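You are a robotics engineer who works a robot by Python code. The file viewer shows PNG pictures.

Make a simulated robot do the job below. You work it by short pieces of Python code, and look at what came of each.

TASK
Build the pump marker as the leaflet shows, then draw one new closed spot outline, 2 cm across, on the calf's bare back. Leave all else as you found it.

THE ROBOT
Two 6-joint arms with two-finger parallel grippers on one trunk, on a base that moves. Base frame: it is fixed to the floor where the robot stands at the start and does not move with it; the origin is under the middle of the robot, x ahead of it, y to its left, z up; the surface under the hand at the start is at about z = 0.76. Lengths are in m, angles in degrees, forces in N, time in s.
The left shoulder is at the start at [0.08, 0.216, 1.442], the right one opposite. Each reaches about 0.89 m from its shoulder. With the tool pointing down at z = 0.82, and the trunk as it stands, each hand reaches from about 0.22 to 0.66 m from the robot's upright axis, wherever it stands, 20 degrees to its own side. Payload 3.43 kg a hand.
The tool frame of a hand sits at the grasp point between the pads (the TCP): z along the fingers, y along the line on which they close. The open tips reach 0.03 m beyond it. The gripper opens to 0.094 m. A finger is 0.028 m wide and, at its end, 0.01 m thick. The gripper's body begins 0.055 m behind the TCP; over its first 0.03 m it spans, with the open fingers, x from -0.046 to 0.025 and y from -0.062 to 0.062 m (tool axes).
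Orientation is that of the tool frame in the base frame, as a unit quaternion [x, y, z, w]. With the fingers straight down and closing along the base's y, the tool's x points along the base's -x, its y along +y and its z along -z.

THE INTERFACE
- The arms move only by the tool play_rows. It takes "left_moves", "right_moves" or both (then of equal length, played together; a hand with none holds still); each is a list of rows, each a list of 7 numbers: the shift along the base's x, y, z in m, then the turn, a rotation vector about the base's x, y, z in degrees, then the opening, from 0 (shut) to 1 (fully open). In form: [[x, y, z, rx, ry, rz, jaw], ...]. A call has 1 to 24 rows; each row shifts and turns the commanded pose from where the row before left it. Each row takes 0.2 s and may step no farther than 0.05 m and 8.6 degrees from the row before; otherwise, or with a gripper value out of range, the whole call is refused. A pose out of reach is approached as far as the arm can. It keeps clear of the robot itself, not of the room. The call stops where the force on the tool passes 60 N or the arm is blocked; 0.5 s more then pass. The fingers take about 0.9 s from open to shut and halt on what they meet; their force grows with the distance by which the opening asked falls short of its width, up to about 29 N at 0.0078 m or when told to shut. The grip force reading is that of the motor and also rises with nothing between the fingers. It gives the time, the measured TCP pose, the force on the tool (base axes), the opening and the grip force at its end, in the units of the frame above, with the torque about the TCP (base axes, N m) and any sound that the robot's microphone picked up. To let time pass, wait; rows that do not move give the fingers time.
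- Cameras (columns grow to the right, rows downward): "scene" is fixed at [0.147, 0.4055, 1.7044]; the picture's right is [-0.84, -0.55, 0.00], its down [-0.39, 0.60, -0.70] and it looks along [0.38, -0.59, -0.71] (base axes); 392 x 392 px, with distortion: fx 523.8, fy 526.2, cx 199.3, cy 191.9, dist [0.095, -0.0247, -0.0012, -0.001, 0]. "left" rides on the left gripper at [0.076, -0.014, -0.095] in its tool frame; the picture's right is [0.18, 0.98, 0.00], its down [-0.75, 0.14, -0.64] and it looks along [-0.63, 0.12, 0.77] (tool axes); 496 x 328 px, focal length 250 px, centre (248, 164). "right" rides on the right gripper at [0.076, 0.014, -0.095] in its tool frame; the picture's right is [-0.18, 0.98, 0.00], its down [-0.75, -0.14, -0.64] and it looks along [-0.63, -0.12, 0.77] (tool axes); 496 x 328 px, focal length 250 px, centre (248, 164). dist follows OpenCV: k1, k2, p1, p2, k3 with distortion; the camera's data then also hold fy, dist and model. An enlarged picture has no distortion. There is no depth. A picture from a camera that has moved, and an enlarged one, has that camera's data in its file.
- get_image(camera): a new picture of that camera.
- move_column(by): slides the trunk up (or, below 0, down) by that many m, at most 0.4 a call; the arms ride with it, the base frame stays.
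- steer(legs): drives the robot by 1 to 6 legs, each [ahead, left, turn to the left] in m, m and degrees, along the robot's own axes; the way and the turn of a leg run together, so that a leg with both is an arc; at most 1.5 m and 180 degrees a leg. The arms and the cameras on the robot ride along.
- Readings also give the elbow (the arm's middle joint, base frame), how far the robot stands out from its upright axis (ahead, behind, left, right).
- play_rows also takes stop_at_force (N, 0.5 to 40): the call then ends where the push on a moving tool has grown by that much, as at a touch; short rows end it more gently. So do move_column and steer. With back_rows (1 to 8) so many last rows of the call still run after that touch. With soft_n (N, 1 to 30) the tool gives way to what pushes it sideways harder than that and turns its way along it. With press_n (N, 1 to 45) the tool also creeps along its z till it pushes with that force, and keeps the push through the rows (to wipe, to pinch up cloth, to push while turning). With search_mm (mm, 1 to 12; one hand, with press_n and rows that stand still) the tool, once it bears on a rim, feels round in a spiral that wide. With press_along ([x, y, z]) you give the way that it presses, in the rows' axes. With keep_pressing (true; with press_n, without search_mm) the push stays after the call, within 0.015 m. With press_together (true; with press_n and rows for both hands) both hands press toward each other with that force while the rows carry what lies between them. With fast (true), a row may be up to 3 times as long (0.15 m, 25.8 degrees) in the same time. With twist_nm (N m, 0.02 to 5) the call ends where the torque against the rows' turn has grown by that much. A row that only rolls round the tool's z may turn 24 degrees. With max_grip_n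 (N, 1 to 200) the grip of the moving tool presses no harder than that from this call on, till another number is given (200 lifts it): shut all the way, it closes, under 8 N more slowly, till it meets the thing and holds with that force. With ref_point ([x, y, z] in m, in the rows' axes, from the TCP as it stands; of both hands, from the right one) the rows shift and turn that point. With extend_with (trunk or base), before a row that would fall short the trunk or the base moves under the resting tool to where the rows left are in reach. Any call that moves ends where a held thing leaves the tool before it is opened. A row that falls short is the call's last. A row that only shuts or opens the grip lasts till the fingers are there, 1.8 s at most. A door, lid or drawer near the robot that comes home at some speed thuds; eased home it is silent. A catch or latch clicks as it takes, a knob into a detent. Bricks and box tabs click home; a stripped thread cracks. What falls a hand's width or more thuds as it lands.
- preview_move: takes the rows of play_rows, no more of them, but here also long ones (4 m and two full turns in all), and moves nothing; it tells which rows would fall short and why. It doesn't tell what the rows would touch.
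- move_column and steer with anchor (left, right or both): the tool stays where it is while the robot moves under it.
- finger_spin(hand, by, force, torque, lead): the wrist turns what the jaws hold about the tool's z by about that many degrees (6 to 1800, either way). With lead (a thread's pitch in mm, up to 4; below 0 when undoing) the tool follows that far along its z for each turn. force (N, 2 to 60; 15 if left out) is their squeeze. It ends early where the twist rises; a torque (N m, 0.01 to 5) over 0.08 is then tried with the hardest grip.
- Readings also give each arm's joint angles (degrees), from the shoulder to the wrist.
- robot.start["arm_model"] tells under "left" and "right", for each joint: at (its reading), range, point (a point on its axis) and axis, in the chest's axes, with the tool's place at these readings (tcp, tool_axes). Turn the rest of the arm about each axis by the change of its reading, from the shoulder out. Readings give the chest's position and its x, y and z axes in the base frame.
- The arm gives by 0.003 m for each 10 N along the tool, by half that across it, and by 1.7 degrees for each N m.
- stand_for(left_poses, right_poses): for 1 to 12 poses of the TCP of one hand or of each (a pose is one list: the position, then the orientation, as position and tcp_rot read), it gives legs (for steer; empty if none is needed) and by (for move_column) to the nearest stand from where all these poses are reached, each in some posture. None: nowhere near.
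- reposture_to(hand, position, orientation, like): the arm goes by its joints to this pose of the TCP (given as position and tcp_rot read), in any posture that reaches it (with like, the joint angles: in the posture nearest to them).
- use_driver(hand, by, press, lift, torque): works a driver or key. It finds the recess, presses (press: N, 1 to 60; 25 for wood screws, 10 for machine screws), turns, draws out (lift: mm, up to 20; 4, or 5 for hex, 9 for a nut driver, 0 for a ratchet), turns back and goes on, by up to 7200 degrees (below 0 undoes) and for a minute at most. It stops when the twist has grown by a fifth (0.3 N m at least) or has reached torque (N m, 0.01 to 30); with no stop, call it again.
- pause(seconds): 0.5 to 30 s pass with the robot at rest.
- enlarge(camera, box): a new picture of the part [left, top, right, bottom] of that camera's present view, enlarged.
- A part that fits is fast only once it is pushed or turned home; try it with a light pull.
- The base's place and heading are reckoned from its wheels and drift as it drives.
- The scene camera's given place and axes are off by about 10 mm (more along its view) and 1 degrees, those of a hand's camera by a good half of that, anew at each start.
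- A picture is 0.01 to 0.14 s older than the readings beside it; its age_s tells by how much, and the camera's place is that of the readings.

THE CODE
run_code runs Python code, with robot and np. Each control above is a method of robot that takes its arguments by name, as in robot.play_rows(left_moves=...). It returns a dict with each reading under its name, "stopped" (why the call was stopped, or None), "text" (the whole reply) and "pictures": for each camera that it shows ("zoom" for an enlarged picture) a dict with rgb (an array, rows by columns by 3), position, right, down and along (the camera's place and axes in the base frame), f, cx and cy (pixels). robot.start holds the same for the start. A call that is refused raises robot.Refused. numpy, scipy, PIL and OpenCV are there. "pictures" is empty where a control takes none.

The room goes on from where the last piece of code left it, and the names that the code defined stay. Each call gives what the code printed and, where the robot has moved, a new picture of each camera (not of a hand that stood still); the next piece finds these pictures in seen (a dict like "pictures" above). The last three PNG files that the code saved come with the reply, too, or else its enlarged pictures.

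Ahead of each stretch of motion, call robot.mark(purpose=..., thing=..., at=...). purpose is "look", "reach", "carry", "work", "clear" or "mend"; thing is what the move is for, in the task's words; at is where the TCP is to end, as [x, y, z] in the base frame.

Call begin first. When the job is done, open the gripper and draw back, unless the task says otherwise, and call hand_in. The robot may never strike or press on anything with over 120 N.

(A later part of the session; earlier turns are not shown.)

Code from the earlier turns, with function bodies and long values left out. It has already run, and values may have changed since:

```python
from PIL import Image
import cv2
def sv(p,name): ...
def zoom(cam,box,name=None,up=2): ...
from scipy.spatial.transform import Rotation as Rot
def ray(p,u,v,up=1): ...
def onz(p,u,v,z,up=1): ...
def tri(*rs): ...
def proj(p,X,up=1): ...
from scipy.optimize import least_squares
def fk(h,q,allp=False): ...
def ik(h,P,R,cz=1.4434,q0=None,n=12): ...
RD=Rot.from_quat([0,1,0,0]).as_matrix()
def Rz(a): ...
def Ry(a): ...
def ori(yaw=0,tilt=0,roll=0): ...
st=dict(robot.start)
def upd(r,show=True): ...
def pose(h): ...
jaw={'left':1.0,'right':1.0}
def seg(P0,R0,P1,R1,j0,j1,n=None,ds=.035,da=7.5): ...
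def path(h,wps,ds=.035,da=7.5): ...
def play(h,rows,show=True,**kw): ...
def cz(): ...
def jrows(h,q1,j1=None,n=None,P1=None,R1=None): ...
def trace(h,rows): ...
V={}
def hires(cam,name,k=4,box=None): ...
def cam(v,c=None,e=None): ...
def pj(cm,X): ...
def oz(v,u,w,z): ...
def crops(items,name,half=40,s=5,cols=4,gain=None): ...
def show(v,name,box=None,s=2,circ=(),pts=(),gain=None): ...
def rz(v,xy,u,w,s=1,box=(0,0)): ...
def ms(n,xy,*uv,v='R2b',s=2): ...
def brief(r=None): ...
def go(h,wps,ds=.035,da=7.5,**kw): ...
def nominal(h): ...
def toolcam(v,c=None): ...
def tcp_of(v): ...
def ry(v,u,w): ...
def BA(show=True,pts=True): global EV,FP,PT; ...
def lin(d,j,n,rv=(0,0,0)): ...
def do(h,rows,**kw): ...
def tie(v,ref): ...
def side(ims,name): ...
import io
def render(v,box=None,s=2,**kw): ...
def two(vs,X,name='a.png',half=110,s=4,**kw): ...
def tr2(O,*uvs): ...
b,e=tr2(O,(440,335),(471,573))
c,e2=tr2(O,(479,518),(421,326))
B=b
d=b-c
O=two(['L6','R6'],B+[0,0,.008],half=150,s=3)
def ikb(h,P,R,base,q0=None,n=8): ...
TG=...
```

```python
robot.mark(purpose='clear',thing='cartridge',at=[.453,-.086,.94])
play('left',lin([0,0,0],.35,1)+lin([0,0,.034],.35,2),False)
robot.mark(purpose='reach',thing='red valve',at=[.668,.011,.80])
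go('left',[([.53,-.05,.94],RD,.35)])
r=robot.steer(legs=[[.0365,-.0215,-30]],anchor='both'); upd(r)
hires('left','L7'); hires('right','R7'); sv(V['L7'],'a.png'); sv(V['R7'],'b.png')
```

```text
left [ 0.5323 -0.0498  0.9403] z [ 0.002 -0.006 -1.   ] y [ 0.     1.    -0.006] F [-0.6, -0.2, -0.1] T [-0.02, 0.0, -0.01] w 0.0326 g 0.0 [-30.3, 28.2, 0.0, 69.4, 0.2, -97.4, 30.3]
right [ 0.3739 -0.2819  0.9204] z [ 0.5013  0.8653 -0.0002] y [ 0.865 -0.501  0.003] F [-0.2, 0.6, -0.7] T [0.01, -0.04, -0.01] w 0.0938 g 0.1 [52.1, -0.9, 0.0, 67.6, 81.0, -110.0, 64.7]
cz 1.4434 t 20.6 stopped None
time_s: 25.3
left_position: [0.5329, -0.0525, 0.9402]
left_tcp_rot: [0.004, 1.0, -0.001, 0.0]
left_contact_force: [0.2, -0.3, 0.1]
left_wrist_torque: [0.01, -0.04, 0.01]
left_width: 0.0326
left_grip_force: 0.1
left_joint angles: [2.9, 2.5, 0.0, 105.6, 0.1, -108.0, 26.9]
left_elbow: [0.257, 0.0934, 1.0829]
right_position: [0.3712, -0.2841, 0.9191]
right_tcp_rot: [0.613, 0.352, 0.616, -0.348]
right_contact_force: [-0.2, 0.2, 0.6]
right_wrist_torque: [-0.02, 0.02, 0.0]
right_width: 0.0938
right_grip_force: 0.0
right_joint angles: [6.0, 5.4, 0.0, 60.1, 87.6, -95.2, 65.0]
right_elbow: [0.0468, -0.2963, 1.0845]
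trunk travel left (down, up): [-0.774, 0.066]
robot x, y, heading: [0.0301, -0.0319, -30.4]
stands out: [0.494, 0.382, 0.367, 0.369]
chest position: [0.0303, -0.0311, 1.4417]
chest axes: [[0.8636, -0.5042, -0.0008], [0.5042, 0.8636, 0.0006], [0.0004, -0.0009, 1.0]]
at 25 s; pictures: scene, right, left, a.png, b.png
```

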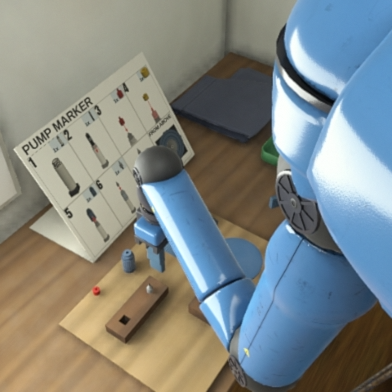

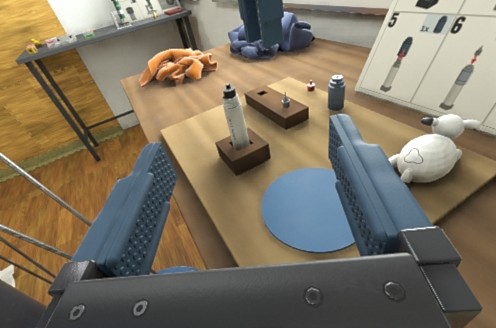

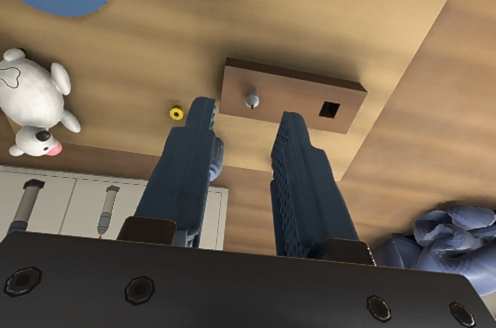

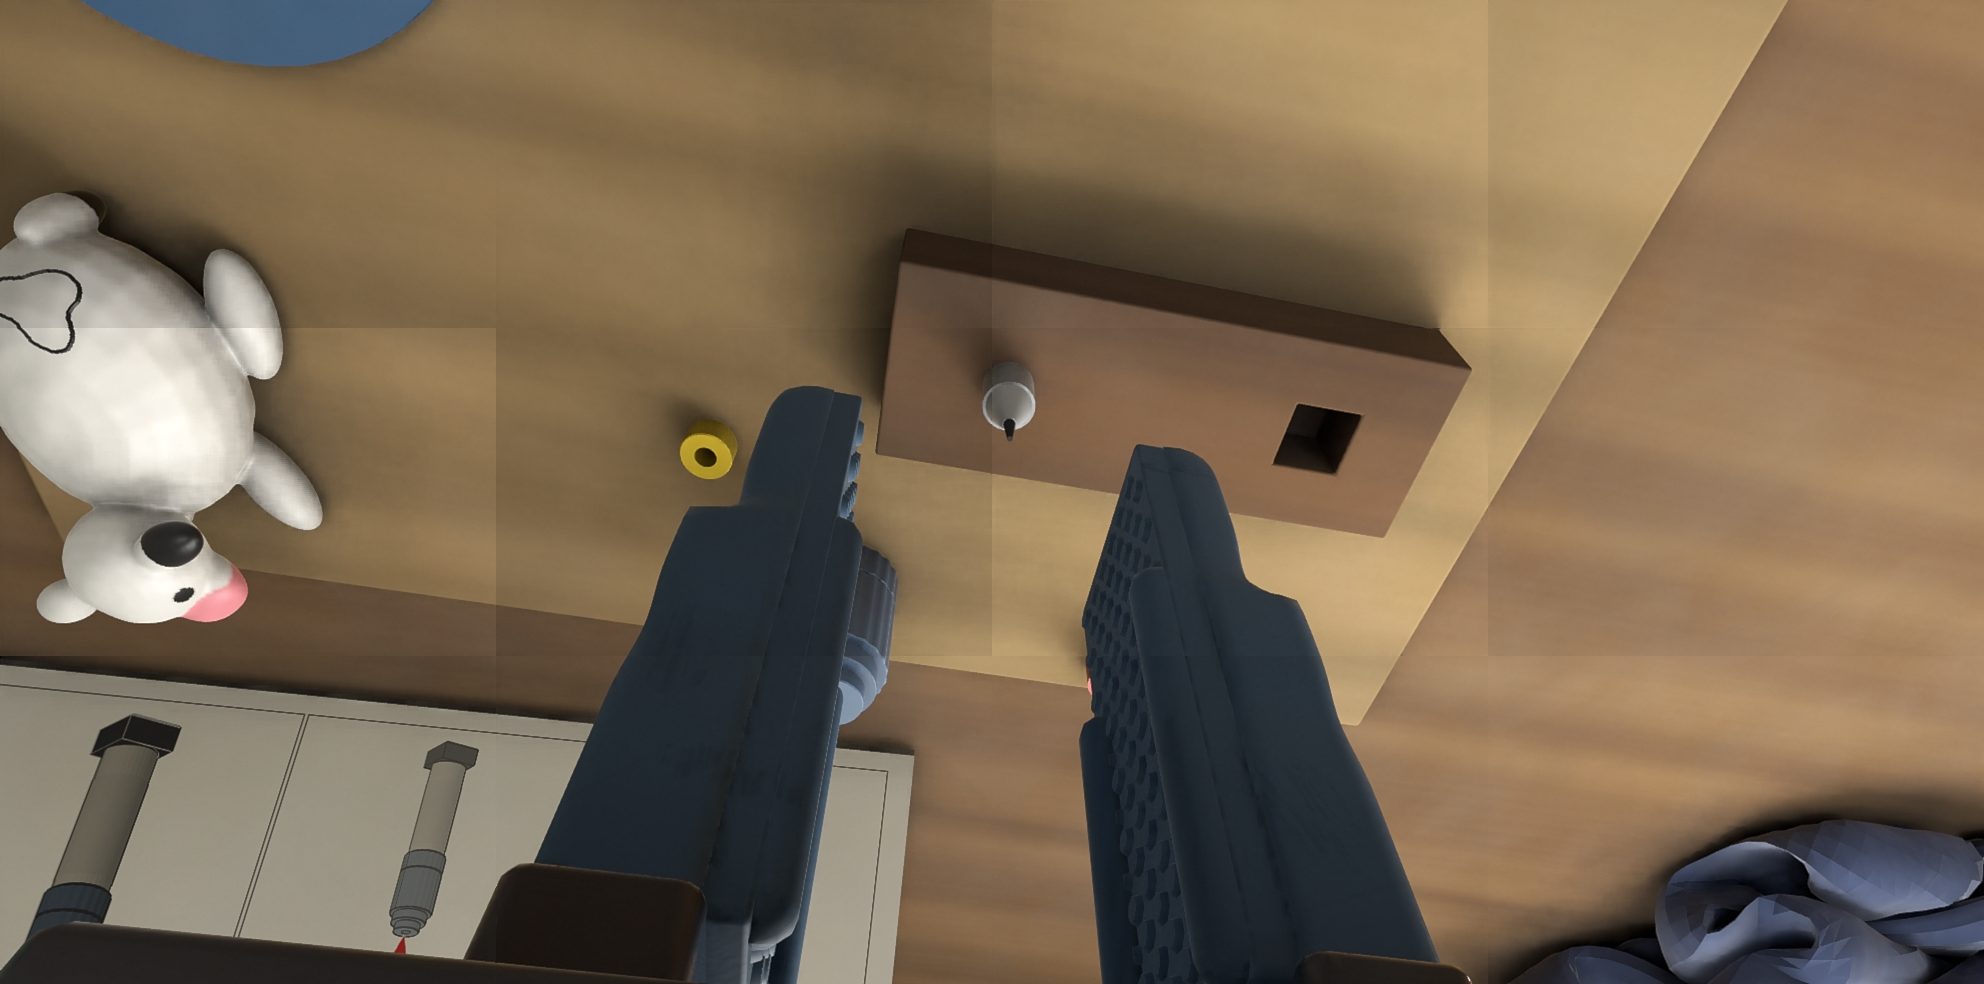

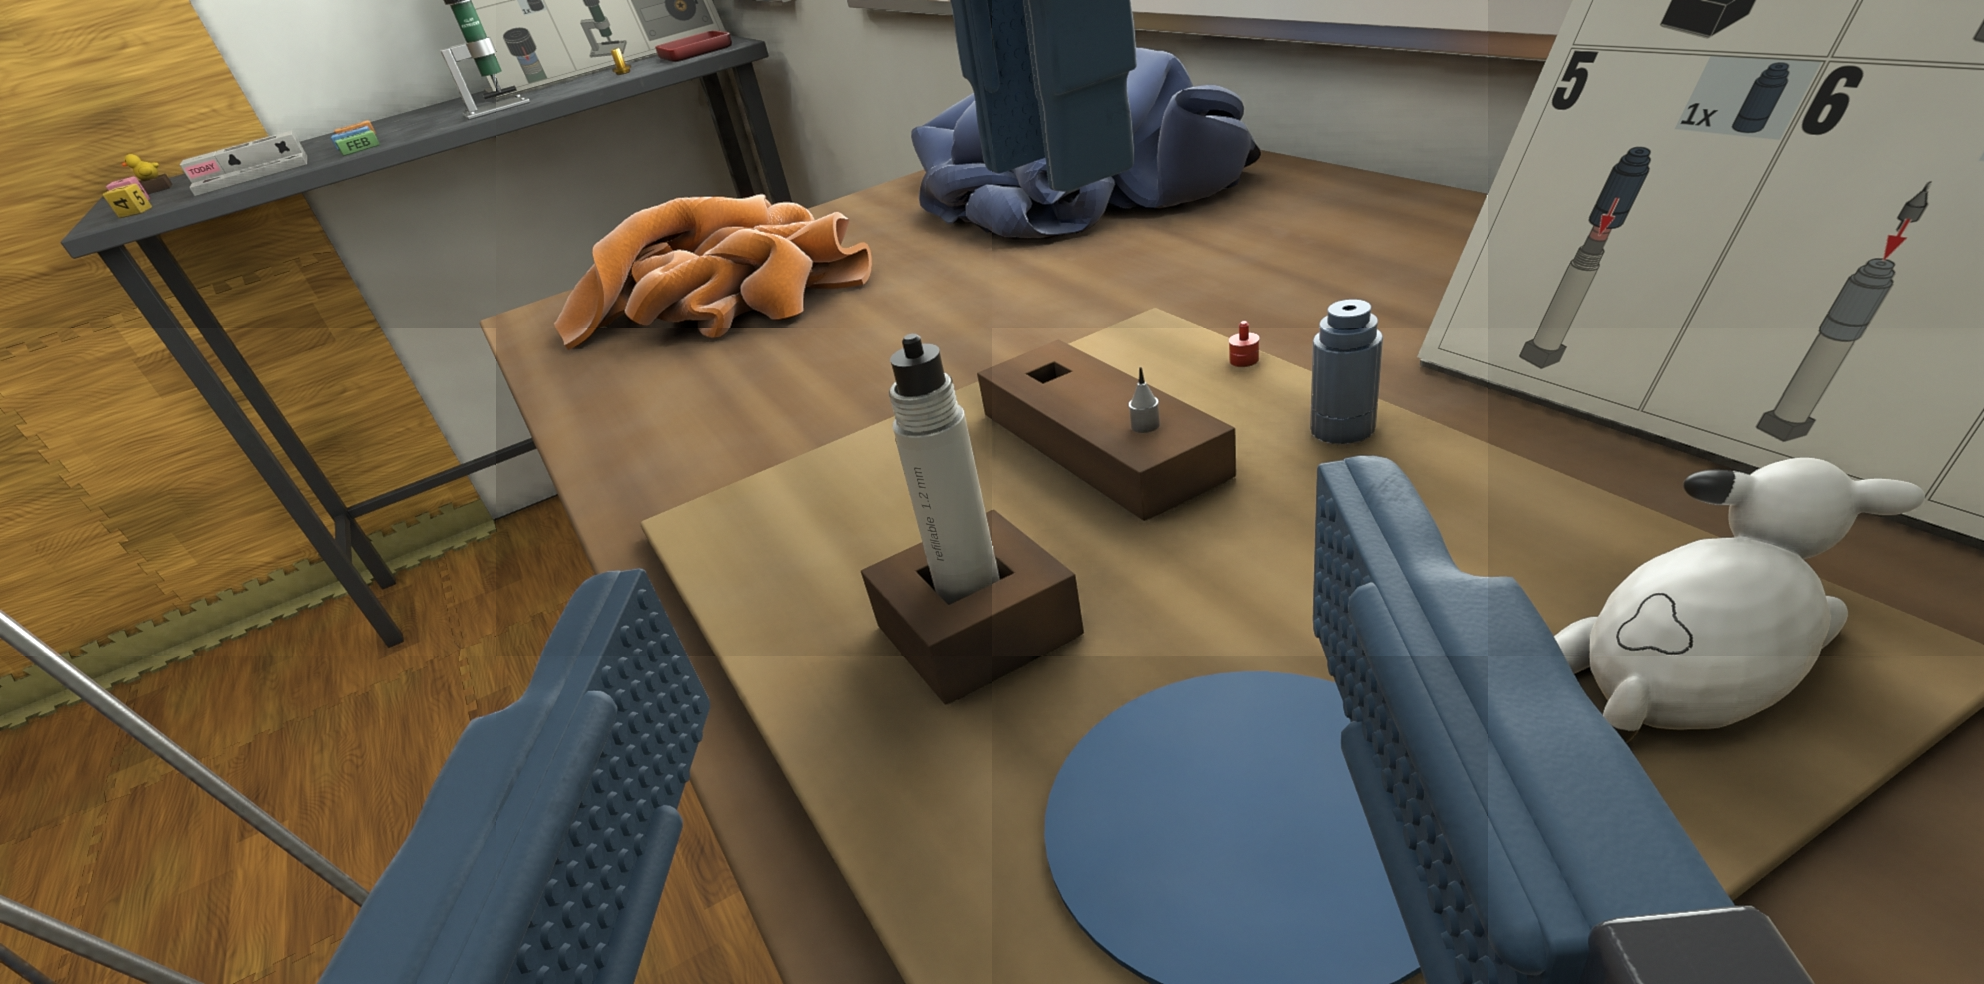

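```python
def reg(v,obs,sp=.003,sr=.004,show=True):
    ns=[n for n in obs if n in PT]
    def f(e): return np.r_[(pj(cam(v,e=e),[PT[n] for n in ns])-[obs[n] for n in ns]).ravel()*1000/V[v]['f'],e/np.repeat([sp,sr],3)]
    s=least_squares(f,np.zeros(6),x_scale=.001,loss='soft_l1'); EV[v]=s.x
    T,R=tcp_of(v); P,R0=V[v][v[0]]
    if show: print(v,'res',s.fun[:-6].round(1),'\n tcp',T,'minus reading',T-P,'rot',Rot.from_matrix(R@R0.T).as_rotvec(degrees=True).round(2),'z',R[:,2])
    return T,R
O7=dict(At=(900,262),Ab=(907,228),Bt=(1472,370),Bb=(1439,329),Ct=(1384,537),Dt=(876,453),nib=(1010,437),yel=(705.5,456.5),mFL=(1358,725),lfL=(887,771),d67=(306,715))
T,R=reg('L7',O7); OFF=T-pose('left')[0]
OR7=dict(At=(1139,474),Ab=(1145,520),Bt=(977,374),Bb=(985,414),Dt=(1236,428),Db=(1236,476),Ht=(1075,574),Et=(994,510),Hb=(1083,632),Ft=(861,572),Fb=(878,626),Gt=(930,645),nib=(1141,368),red=(1243.5,322),mFL=(1154,308),lfL=(1438,349),slv=(1349,307.5),d56=(1643,410))
reg('R7',OR7)
def goto(h,T,R,wps,**kw):
    # waypoints in the landmark frame, from the tool pose T,R seen in that frame
    j=jaw[h]; rows=[]; ds=kw.pop('ds',.035)
    for w in wps:
        P1=np.array(w[0],float); R1=w[1]; j1=w[2]; rows+=seg(T,R,P1,R1,j,j1,w[3] if len(w)>3 else None,ds); T,R,j=P1,R1,j1
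    pv=robot.preview_move(**{h+'_moves':rows[:24]})['text']
    if 'every row' not in pv: print('NOT MOVED',pv); return
    return do(h,rows,**kw)
goto('left',T,R,[([.64,0,.87],RD,.35),([*PT['red'][:2],.83],RD,.35,3)])
hires('left','L8'); sv(V['L8'],'a.png')
```

```text
L7 res [ 0.3 -0.7  1.1  1.3 -0.4 -1.2 -0.8  1.4  0.4 -0.4 -1.2 -0.1  0.3  1.4
 -0.9 -0.5  1.8  0.5  0.6 -0.9 -0.4 -0.2] 
 tcp [ 0.532  -0.0538  0.9396] minus reading [-0.0009 -0.0013 -0.0006] rot [ 0.1   0.06 -0.01] z [-0.0011 -0.0002 -1.    ]
R7 res [ 0.9 -1.6 -0.6  0.2  0.3 -0.5  0.7  1.3 -0.3  0.1  0.  -0.3 -0.2  1.
  0.  -0.4  0.9 -0.4 -0.5 -1.   0.3  0.7 -0.1  1.1 -1.  -1.1 -0.8  0.6
  0.2 -0.2  0.5 -0.3  0.4  0.3 -0.7  0.4] 
 tcp [ 0.372  -0.2858  0.9181] minus reading [ 0.0008 -0.0017 -0.001 ] rot [0.07 0.12 0.14] z [0.5081 0.8613 0.0008]
left [0.6683 0.0132 0.8312] z [ 0.002  0.002 -1.   ] y [-0.     1.     0.002] F [-0.6, 0.1, -0.8] T [0.04, 0.0, 0.01] w 0.0326 g 0.0 [17.6, 20.8, 0.0, 61.3, -0.2, -82.0, 12.7]
right [ 0.3737 -0.2832  0.92  ] z [ 0.5074  0.8617 -0.0004] y [ 0.862 -0.507  0.006] F [-0.2, -0.2, -0.8] T [-0.02, 0.01, 0.01] w 0.0938 g 0.1 [6.0, 5.4, 0.0, 60.1, 87.6, -95.2, 65.0]
cz 1.4426 t 27.2 stopped None
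at 27 s; pictures: scene, right, left, a.png
```

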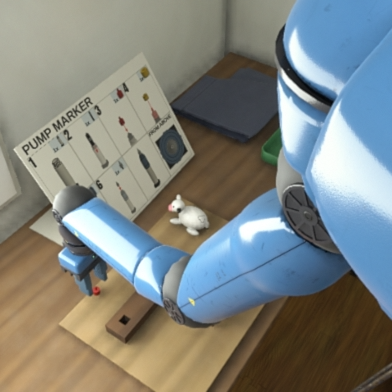

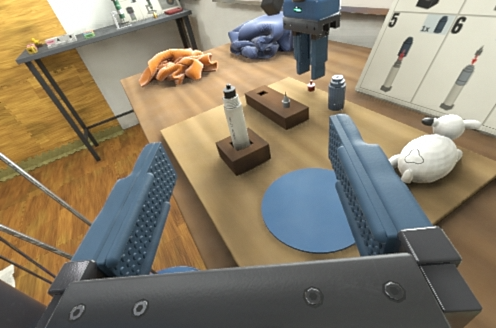

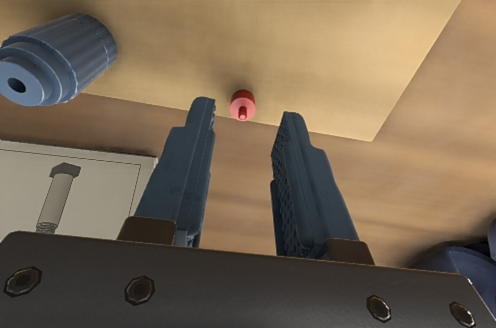

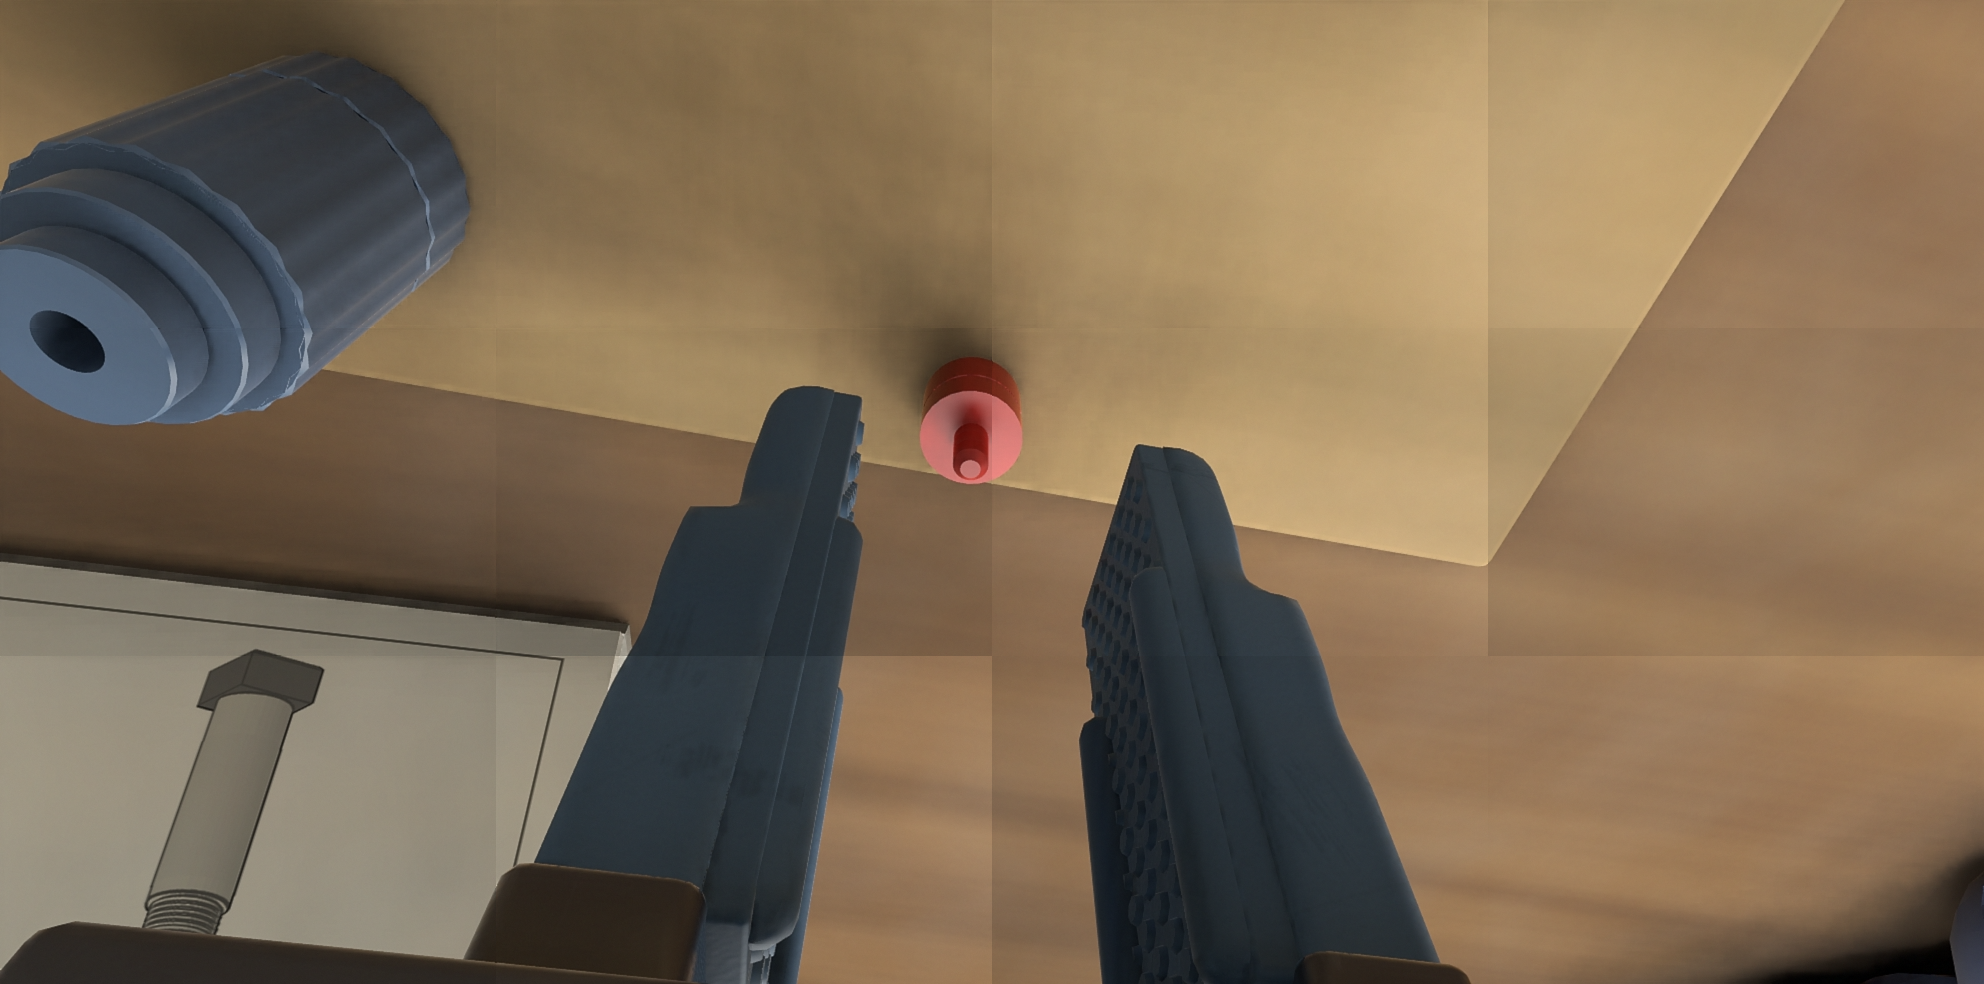

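```python
T,R=reg('L8',dict(red=(970,469),slv=(68,342),mFL=(1486,567),lfL=(563,659.5)),sr=.002)
d=np.array([*PT['red'][:2],.8007])-T; print(d)
do('left',lin(d,.3,3)+lin([0,0,0],.3,1)+lin([0,0,0],0,2),max_grip_n=25)
HB=[205,55,287,164]
hires('left','L9',k=6,box=HB); show('L9','a.png',s=1.5)
```

```text
L8 res [-0.1 -1.3  0.2  0.7  0.7  1.  -1.5 -1.9] 
 tcp [0.6673 0.013  0.8313] minus reading [-0.001  -0.0002  0.0001] rot [-0.04  0.12  0.11] z [-0.0001  0.0013 -1.    ]
[ 0.0004 -0.0017 -0.0306]
left [0.6699 0.0116 0.7993] z [ 0.002  0.002 -1.   ] y [-0.     1.     0.002] F [0.1, 0.4, 0.1] T [-0.02, 0.03, 0.03] w 0.0143 g 22.2 [17.4, 23.1, 0.0, 51.9, -0.2, -74.9, 13.0]
right [ 0.3738 -0.2832  0.92  ] z [ 0.5074  0.8617 -0.0004] y [ 0.862 -0.507  0.006] F [0.0, 0.2, -0.4] T [-0.01, 0.0, 0.02] w 0.0938 g 0.0 [6.0, 5.4, 0.0, 60.1, 87.6, -95.2, 65.0]
cz 1.4426 t 29.5 stopped None
at 30 s; pictures: scene, left, a.png
```

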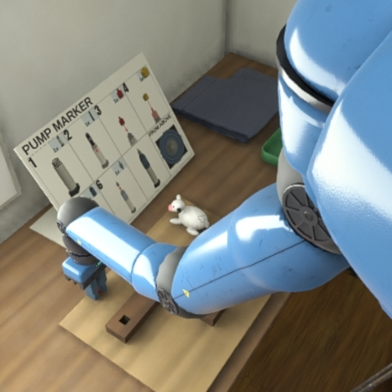

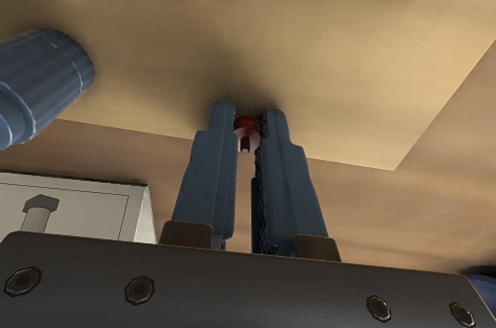

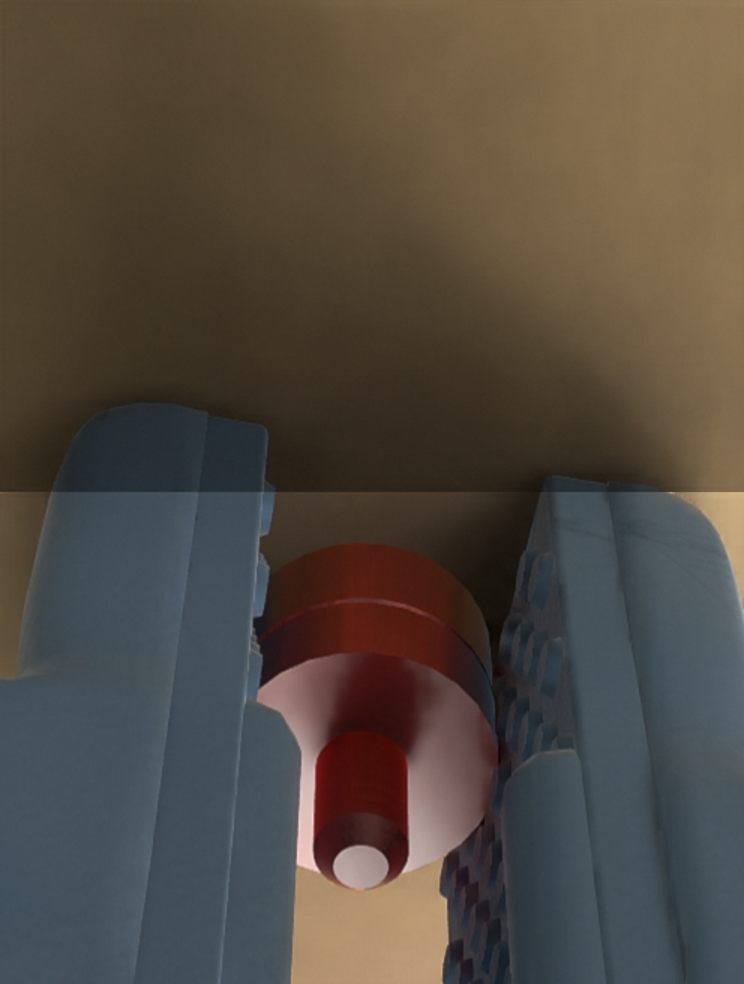

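```python
def tz(v,u,w,z):
    o,A,p=toolcam(v); d=A@np.array([(u-p['cx'])/p['f'],(w-p['cy'])/p['f'],1]); return o+d*(z-o[2])/d[2]
print('red in tool',[tz('L9',361/1.5,866/1.5,z) for z in (.0105,.0113)])
robot.mark(purpose='carry',thing='red valve',at=[B[0],B[1],.914])
T=T+d
goto('left',T,RD,[(T+[-.003,0,.035],RD,0,2),([.56,-.035,.91],RD,0),([.48,-.075,.934],RD,0),([B[0],B[1],.930],RD,0,2)])
RB=[165,55,413,164]
hires('left','L10'); hires('left','L10b',k=6,box=HB); hires('right','R10'); hires('right','R10b',k=6,box=[185,30,267,139])
sv(V['L10'],'b.png')
def match(v,ref,obs,h=22,sr=25):
    out={}; a=cv2.cvtColor(V[ref]['rgb'],cv2.COLOR_RGB2GRAY).astype(np.float32); b=cv2.cvtColor(V[v]['rgb'],cv2.COLOR_RGB2GRAY).astype(np.float32)
    for n,(u,w) in obs.items():
        i,j=int(u),int(w); m=cv2.matchTemplate(b[j-h-sr:j+h+sr,i-h-sr:i+h+sr],a[j-h:j+h,i-h:i+h],cv2.TM_CCOEFF_NORMED); _,mx,_,(x,y)=cv2.minMaxLoc(m)
        if mx>.93 and 0<x<2*sr and 0<y<2*sr:
            sx=.5*(m[y,x-1]-m[y,x+1])/(m[y,x-1]-2*mx+m[y,x+1]); sy=.5*(m[y-1,x]-m[y+1,x])/(m[y-1,x]-2*mx+m[y+1,x]); out[n]=(u+x+sx-sr,w+y+sy-sr)
    return out
reg('R10',match('R10','R7',OR7)); tie('R10b','R10')
O=two(['L10b','R10b'],B+[0,0,.018],half=150,s=3,gain=.7)
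```

```text
red in tool [array([-0.0003, -0.0001,  0.0105]), array([-0.0009,  0.    ,  0.0113])]
left [ 0.4534 -0.0871  0.9297] z [ 0.  0. -1.] y [0. 1. 0.] F [0.1, -0.9, 0.7] T [0.05, 0.02, -0.01] w 0.0143 g 22.3 [-9.2, -5.2, 0.0, 112.1, 0.0, -106.9, 39.5]
right [ 0.3736 -0.2831  0.9201] z [ 0.5074  0.8617 -0.0004] y [ 0.862 -0.507  0.006] F [0.5, -0.6, 0.2] T [0.02, -0.02, -0.05] w 0.0938 g 0.1 [6.0, 5.4, 0.0, 60.1, 87.6, -95.2, 65.0]
cz 1.4426 t 32.1 stopped None
R10 res [ 0.9 -1.5 -1.1  0.2  0.3  0.1  0.2  0.3 -0.2 -0.1 -0.2  0.6 -0.2  1.
 -0.2 -0.6  0.9 -0.8 -0.5 -1.3  0.6  1.7 -0.   0.9 -1.  -1.3  0.2  0.1
  0.3 -0.3  0.4  0.2 -0.5  0.3] 
 tcp [ 0.3717 -0.2851  0.9184] minus reading [-0.0019 -0.002  -0.0017] rot [ 0.09  0.03 -0.02] z [0.5077 0.8615 0.0008]
at 32 s; pictures: scene, left, b.png, a.png
```

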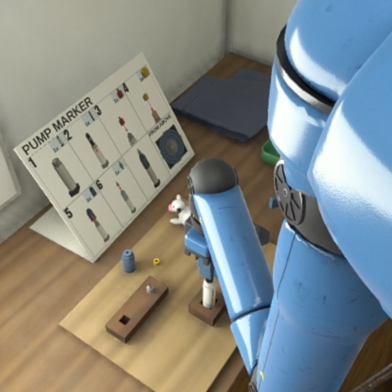

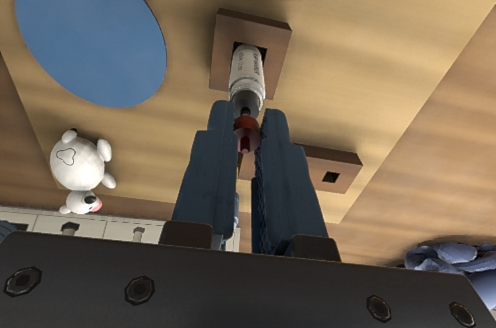

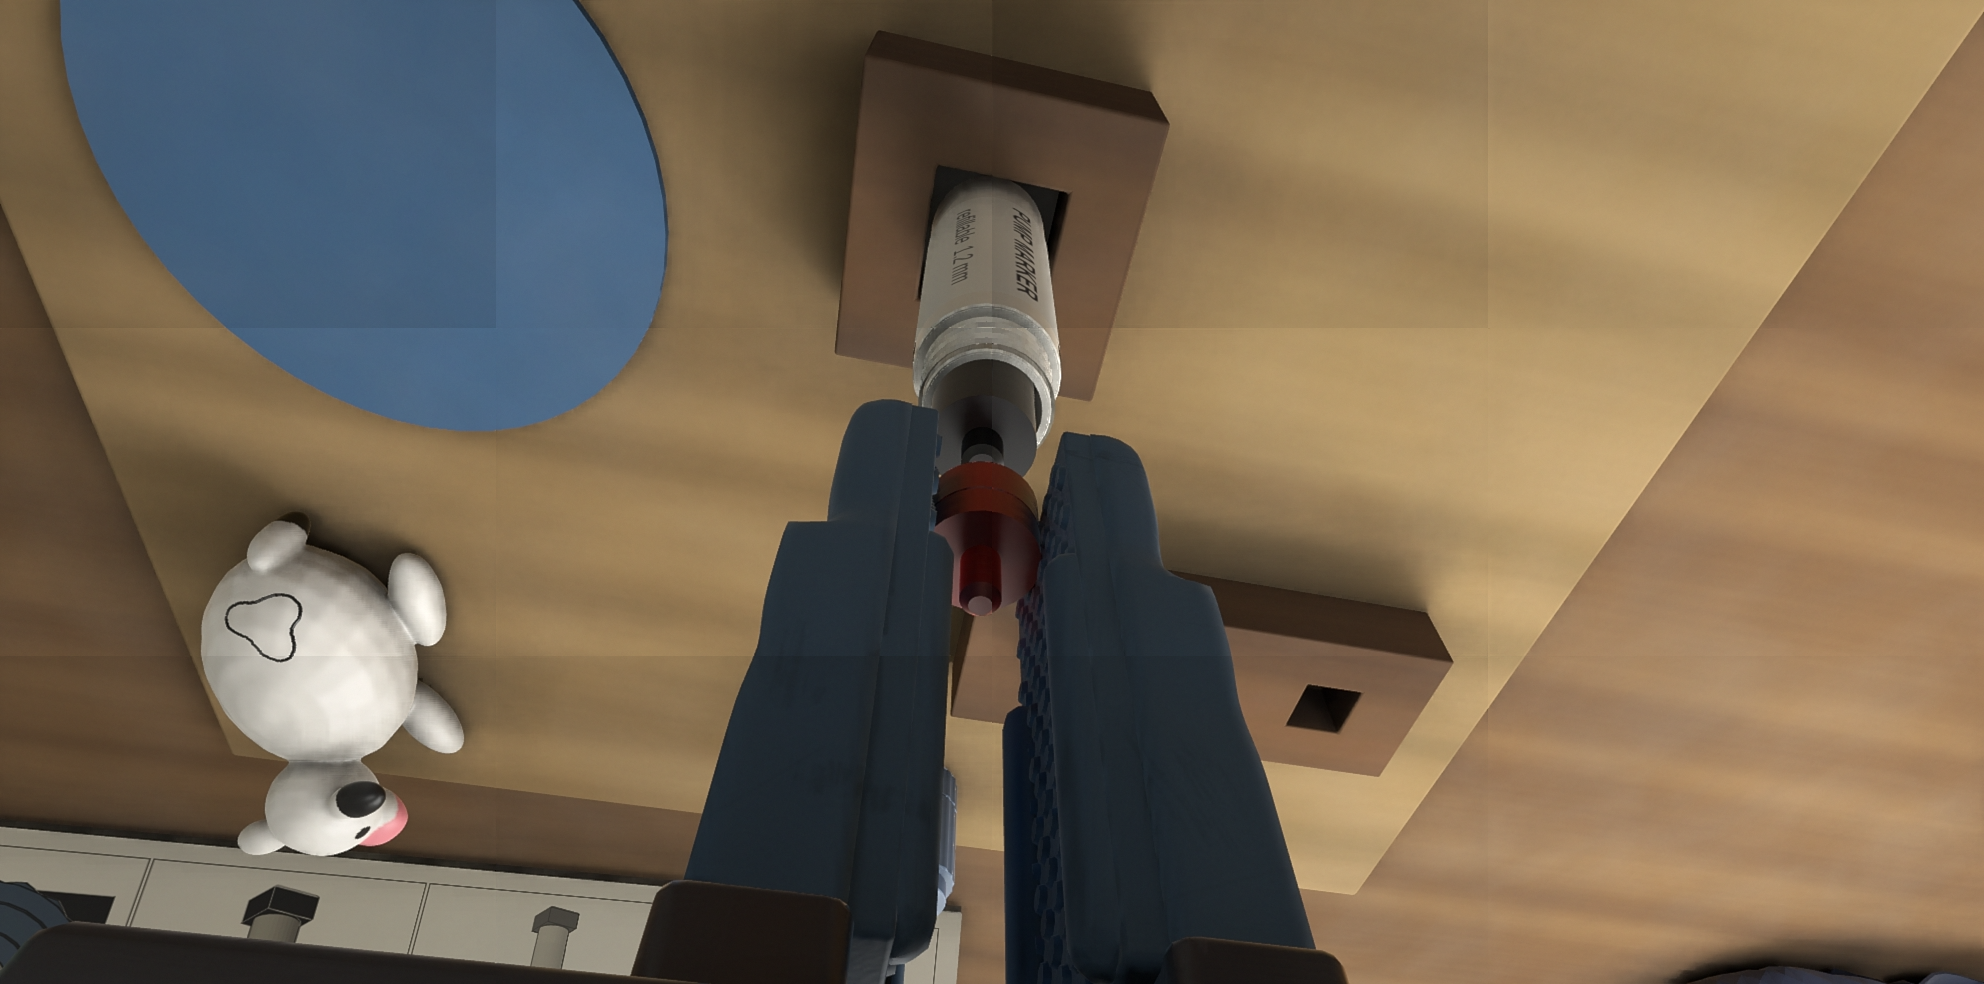

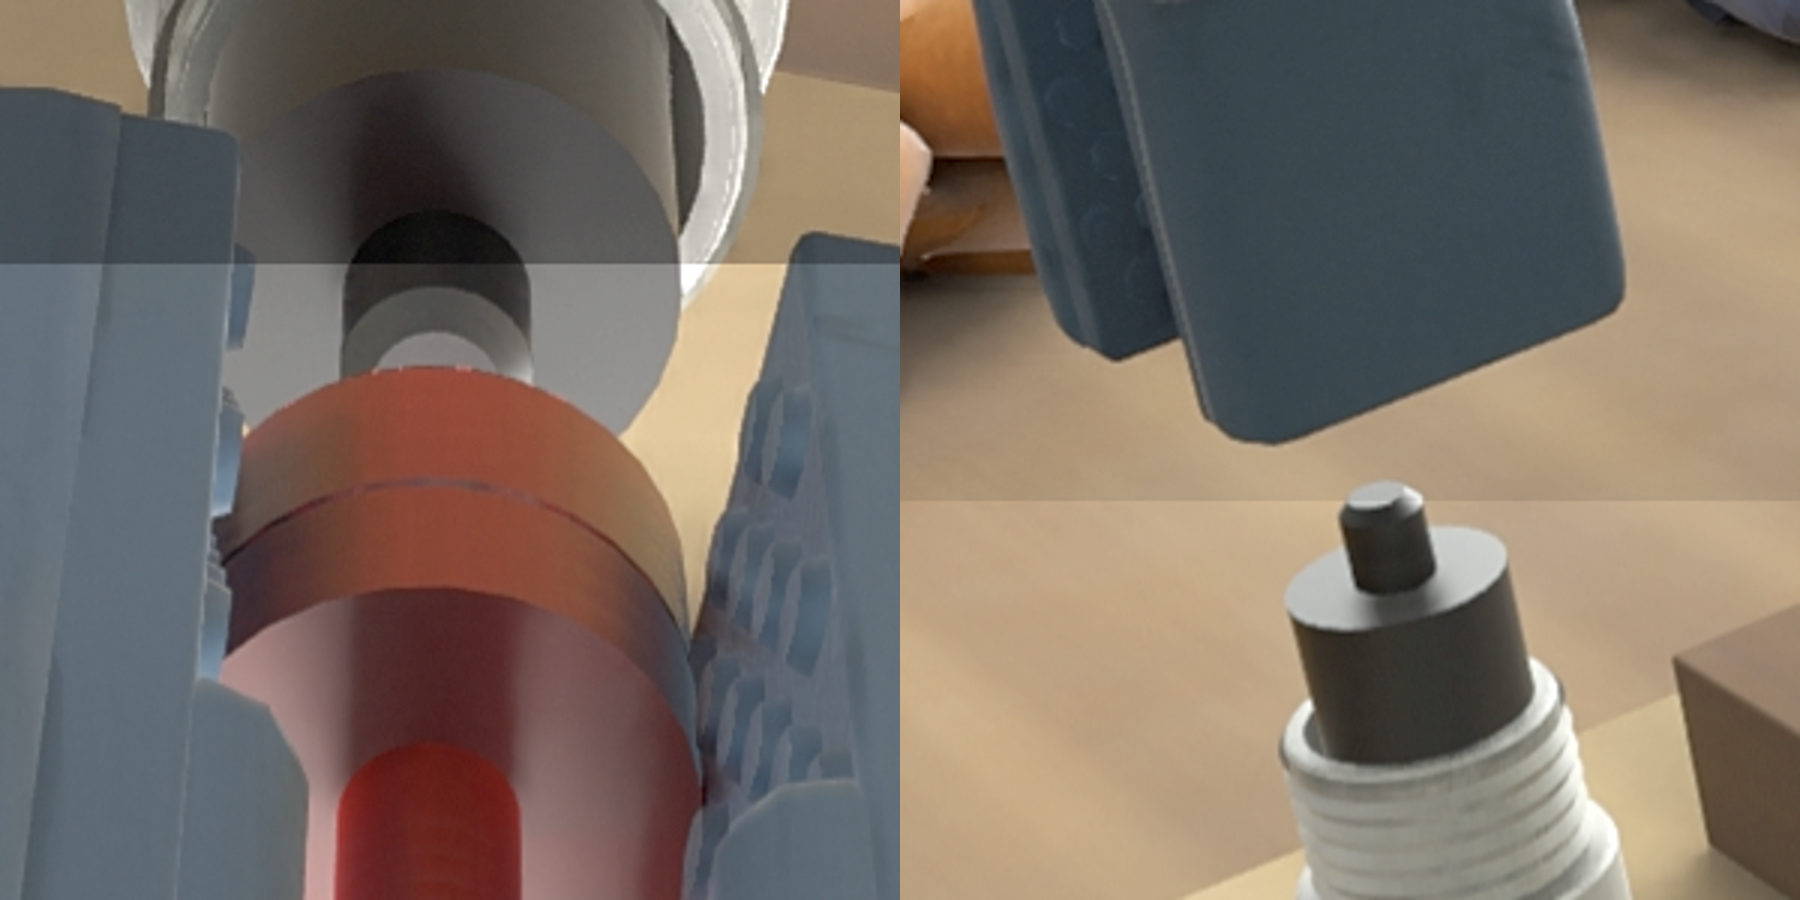

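```python
O10=dict(Gt=(865,53),Ht=(835,353),Et=(1092,401),Ft=(1169,124),Fb=(1152,92),Bt=(1453,662),Bb=(1426,612),Ct=(1379,776),Dt=(950,714),mFL=(1355,895),d67=(427,883.5),d78=(151,858.5))
T,R=reg('L10',O10); tie('L10b','L10')
stub,e=tr2(O,(436,383),(1381,493)); face,e2=tr2(O,(438,283),(1396,579)); print(stub,e,face,e2)
print('stub in tool',R.T@(stub-T))
fc=[T+R@[sx*.0135,sy*(.0143/2+.0008),.0298] for sx in (1,-1) for sy in (1,-1)]
two(['L10b','R10b'],B+[0,0,.018],half=150,s=3,gain=.7,pts=fc,circ=[(T+R@[-.0008,0,.0318],.0075),(T+R@[-.0008,0,.0202],.0075),(face,.008)])
```

```text
L10 res [ 0.8  4.6 -0.2 -1.1 -1.1 -0.   0.7 -0.6 -1.3 -0.1  0.1 -0.  -0.1  0.4
  0.1 -0.1  0.   1.3  1.  -0.3  0.1 -1.2 -0.5  0.2] 
 tcp [ 0.4524 -0.087   0.9299] minus reading [-0.001   0.0001  0.0002] rot [-0.01 -0.05  0.1 ] z [ 0.0008 -0.0001 -1.    ]
[ 0.453  -0.087   0.8869] [0.0002, 0.0002] [ 0.4527 -0.087   0.8808] [0.0001, 0.0001]
stub in tool [-0.0005 -0.0001  0.0429]
at 32 s; pictures: a.png
```

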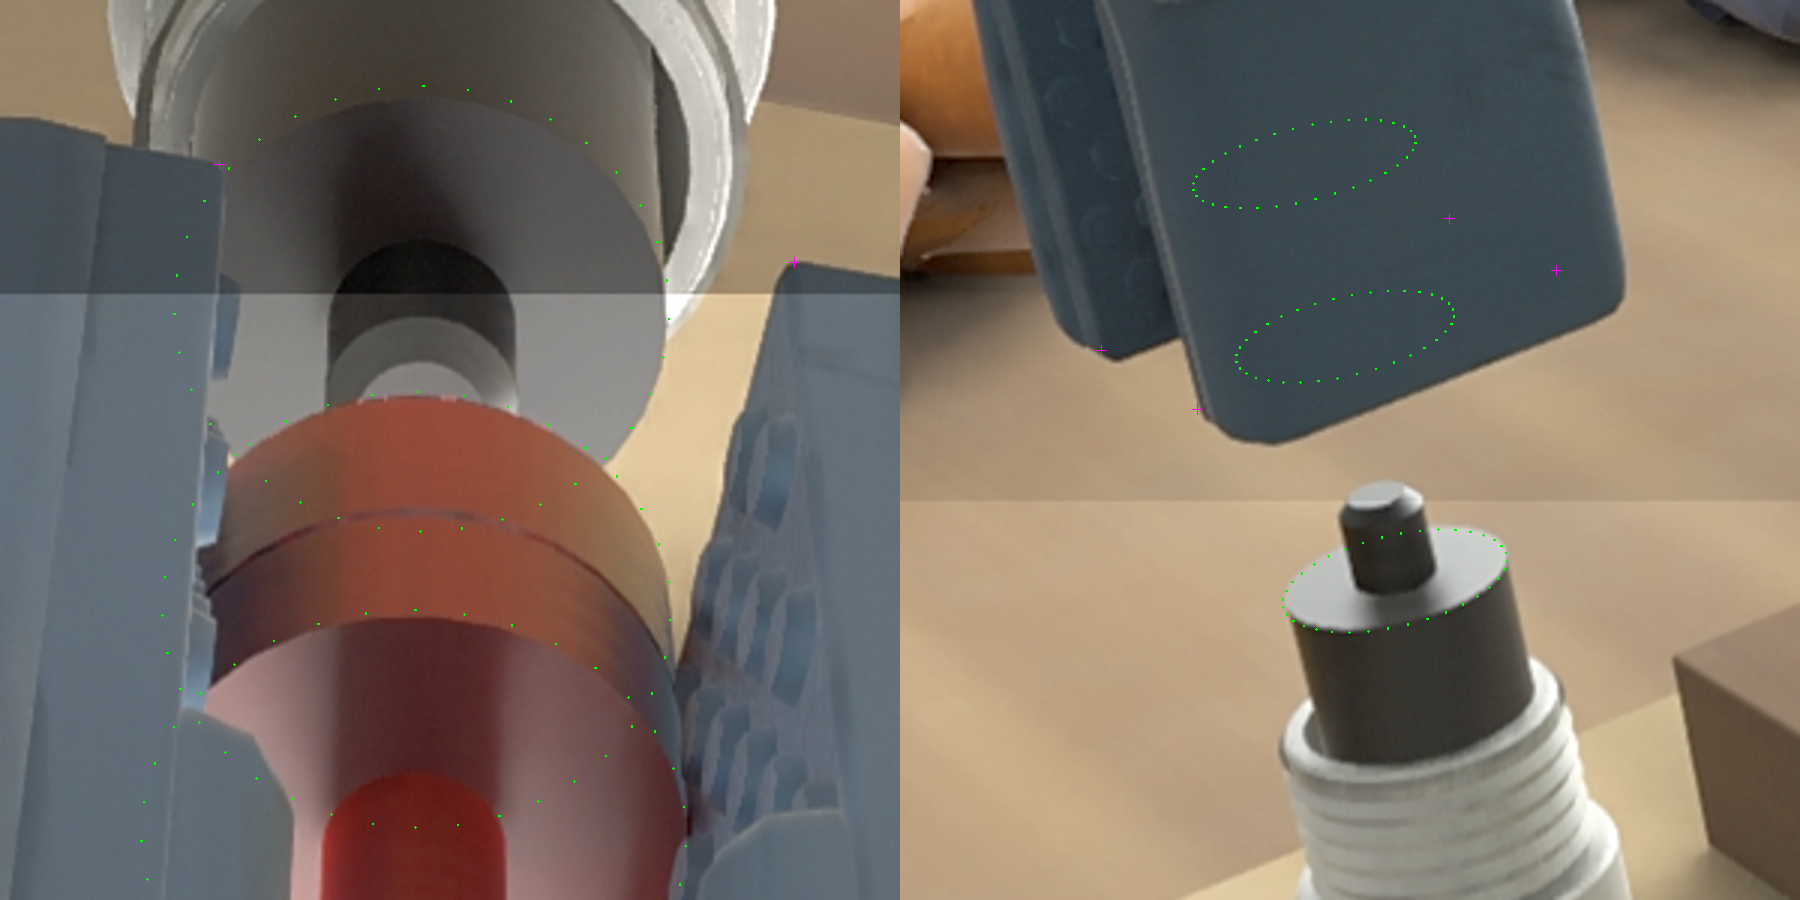

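```python
z0=pose('left')[0][2]
do('left',lin([-.0005,0,-.009],0,2)+lin([0,0,-.012],0,12),stop_at_force=5)
print('sunk',z0-pose('left')[0][2])
hires('left','L11',k=6,box=HB); show('L11','a.png',s=1.5,gain=.7)
```

```text
left [ 0.453  -0.0881  0.9126] z [ 0.  0. -1.] y [0. 1. 0.] F [-0.2, 0.9, 1.1] T [0.02, 0.01, -0.02] w 0.0143 g 22.5 [-9.4, -5.7, 0.0, 109.6, 0.0, -103.9, 39.6]
right [ 0.3737 -0.2832  0.9201] z [ 0.5085  0.8611 -0.001 ] y [ 0.861 -0.508  0.008] F [0.3, 0.5, 1.0] T [-0.01, 0.03, -0.01] w 0.0938 g 0.1 [6.0, 5.4, 0.0, 60.1, 87.6, -95.2, 65.0]
cz 1.4426 t 35.2 stopped stopped in row 13 (left hand): the force on the tool changed by as much as was asked; the commanded pose now lies on the row's line, as far along as the tool got
  > stopped in row 13 (left hand): the force on the tool changed by as much as was asked; the commanded pose now lies on the row's line, as far along as the tool got
sunk 0.017100000000000004
at 35 s; pictures: scene, left, a.png
```

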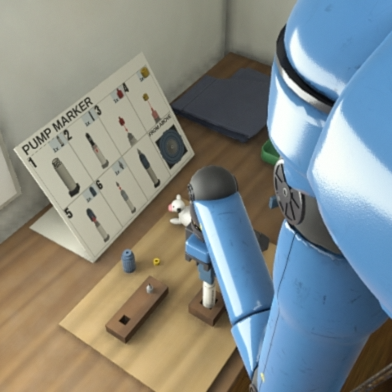

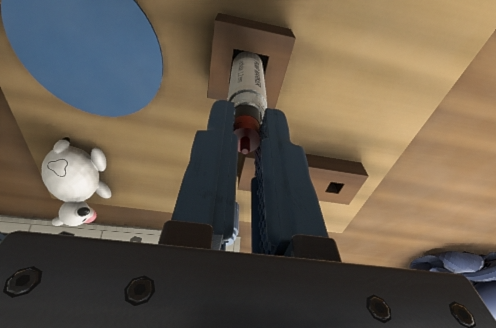

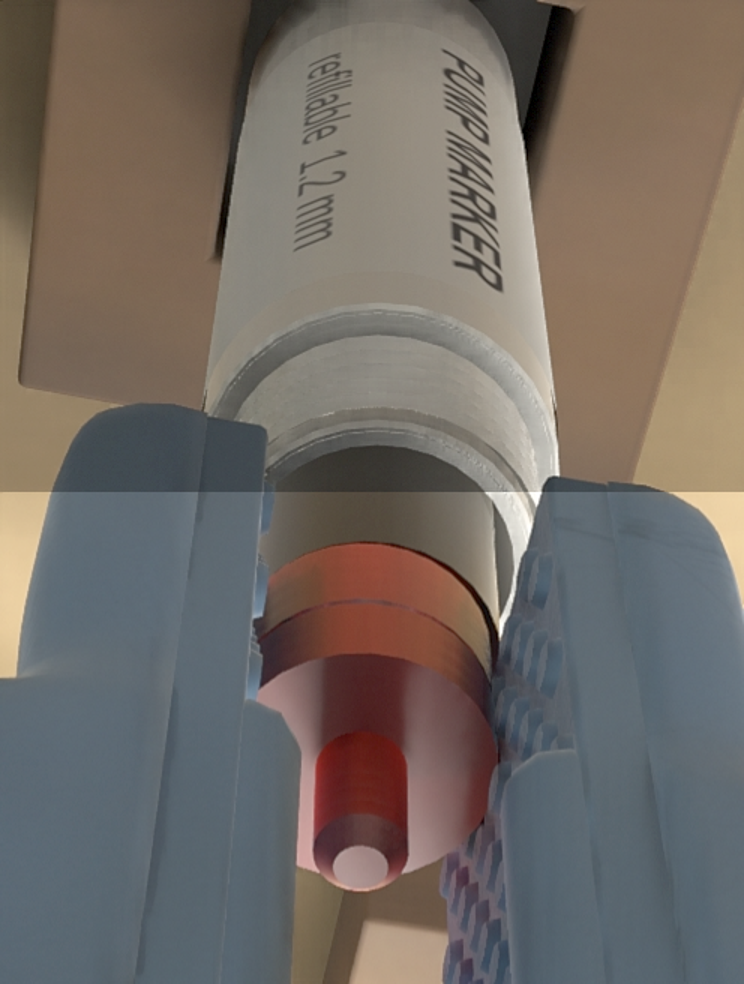

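```python
robot.mark(purpose='work',thing='red valve',at=[.453,-.088,.912])
do('left',lin([0,0,-.007],0,7),stop_at_force=16)
hires('left','L12',k=6,box=HB); hires('right','R12',k=6,box=[185,30,267,139])
do('left',lin([0,0,.004],0,2))
hires('left','L13',k=6,box=HB); hires('right','R13',k=6,box=[185,30,267,139])
def row(vs,name='a.png',s=1,gain=.8):
    ims=[render(v,s=s,gain=gain) for v in vs]; out=Image.new('RGB',(sum(i.width for i in ims),max(i.height for i in ims))); x=0
    for i in ims: out.paste(i,(x,0)); x+=i.width
    out.save(name)
row(['L12','L13','R12','R13'])
```

```text
left [ 0.4519 -0.088   0.9127] z [ 0.002 -0.002 -1.   ] y [ 0.     1.    -0.002] F [-0.6, 0.8, 15.9] T [0.05, 0.01, -0.02] w 0.0143 g 22.1 [-9.4, -5.7, 0.0, 109.3, 0.0, -103.4, 39.6]
right [ 0.3709 -0.2835  0.9189] z [ 0.5101  0.8601 -0.0005] y [ 0.86  -0.51   0.009] F [0.2, 0.1, 0.5] T [0.05, 0.03, -0.02] w 0.0938 g 0.1 [6.0, 5.5, 0.0, 60.0, 87.6, -95.2, 64.9]
cz 1.4425 t 36.9 stopped None
left [ 0.4517 -0.0877  0.9131] z [ 0.002 -0.002 -1.   ] y [ 0.     1.    -0.002] F [0.1, -0.4, 4.6] T [-0.04, -0.03, 0.01] w 0.0143 g 22.3 [-9.4, -5.8, 0.0, 109.6, 0.0, -103.6, 39.6]
right [ 0.3719 -0.2837  0.9199] z [ 0.5074  0.8617 -0.0018] y [ 0.862 -0.507  0.009] F [-0.2, -0.6, -0.1] T [0.05, -0.01, -0.04] w 0.0938 g 0.0 [6.0, 5.4, 0.0, 60.1, 87.6, -95.2, 65.0]
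cz 1.4414 t 37.6 stopped None
at 38 s; pictures: scene, a.png
```

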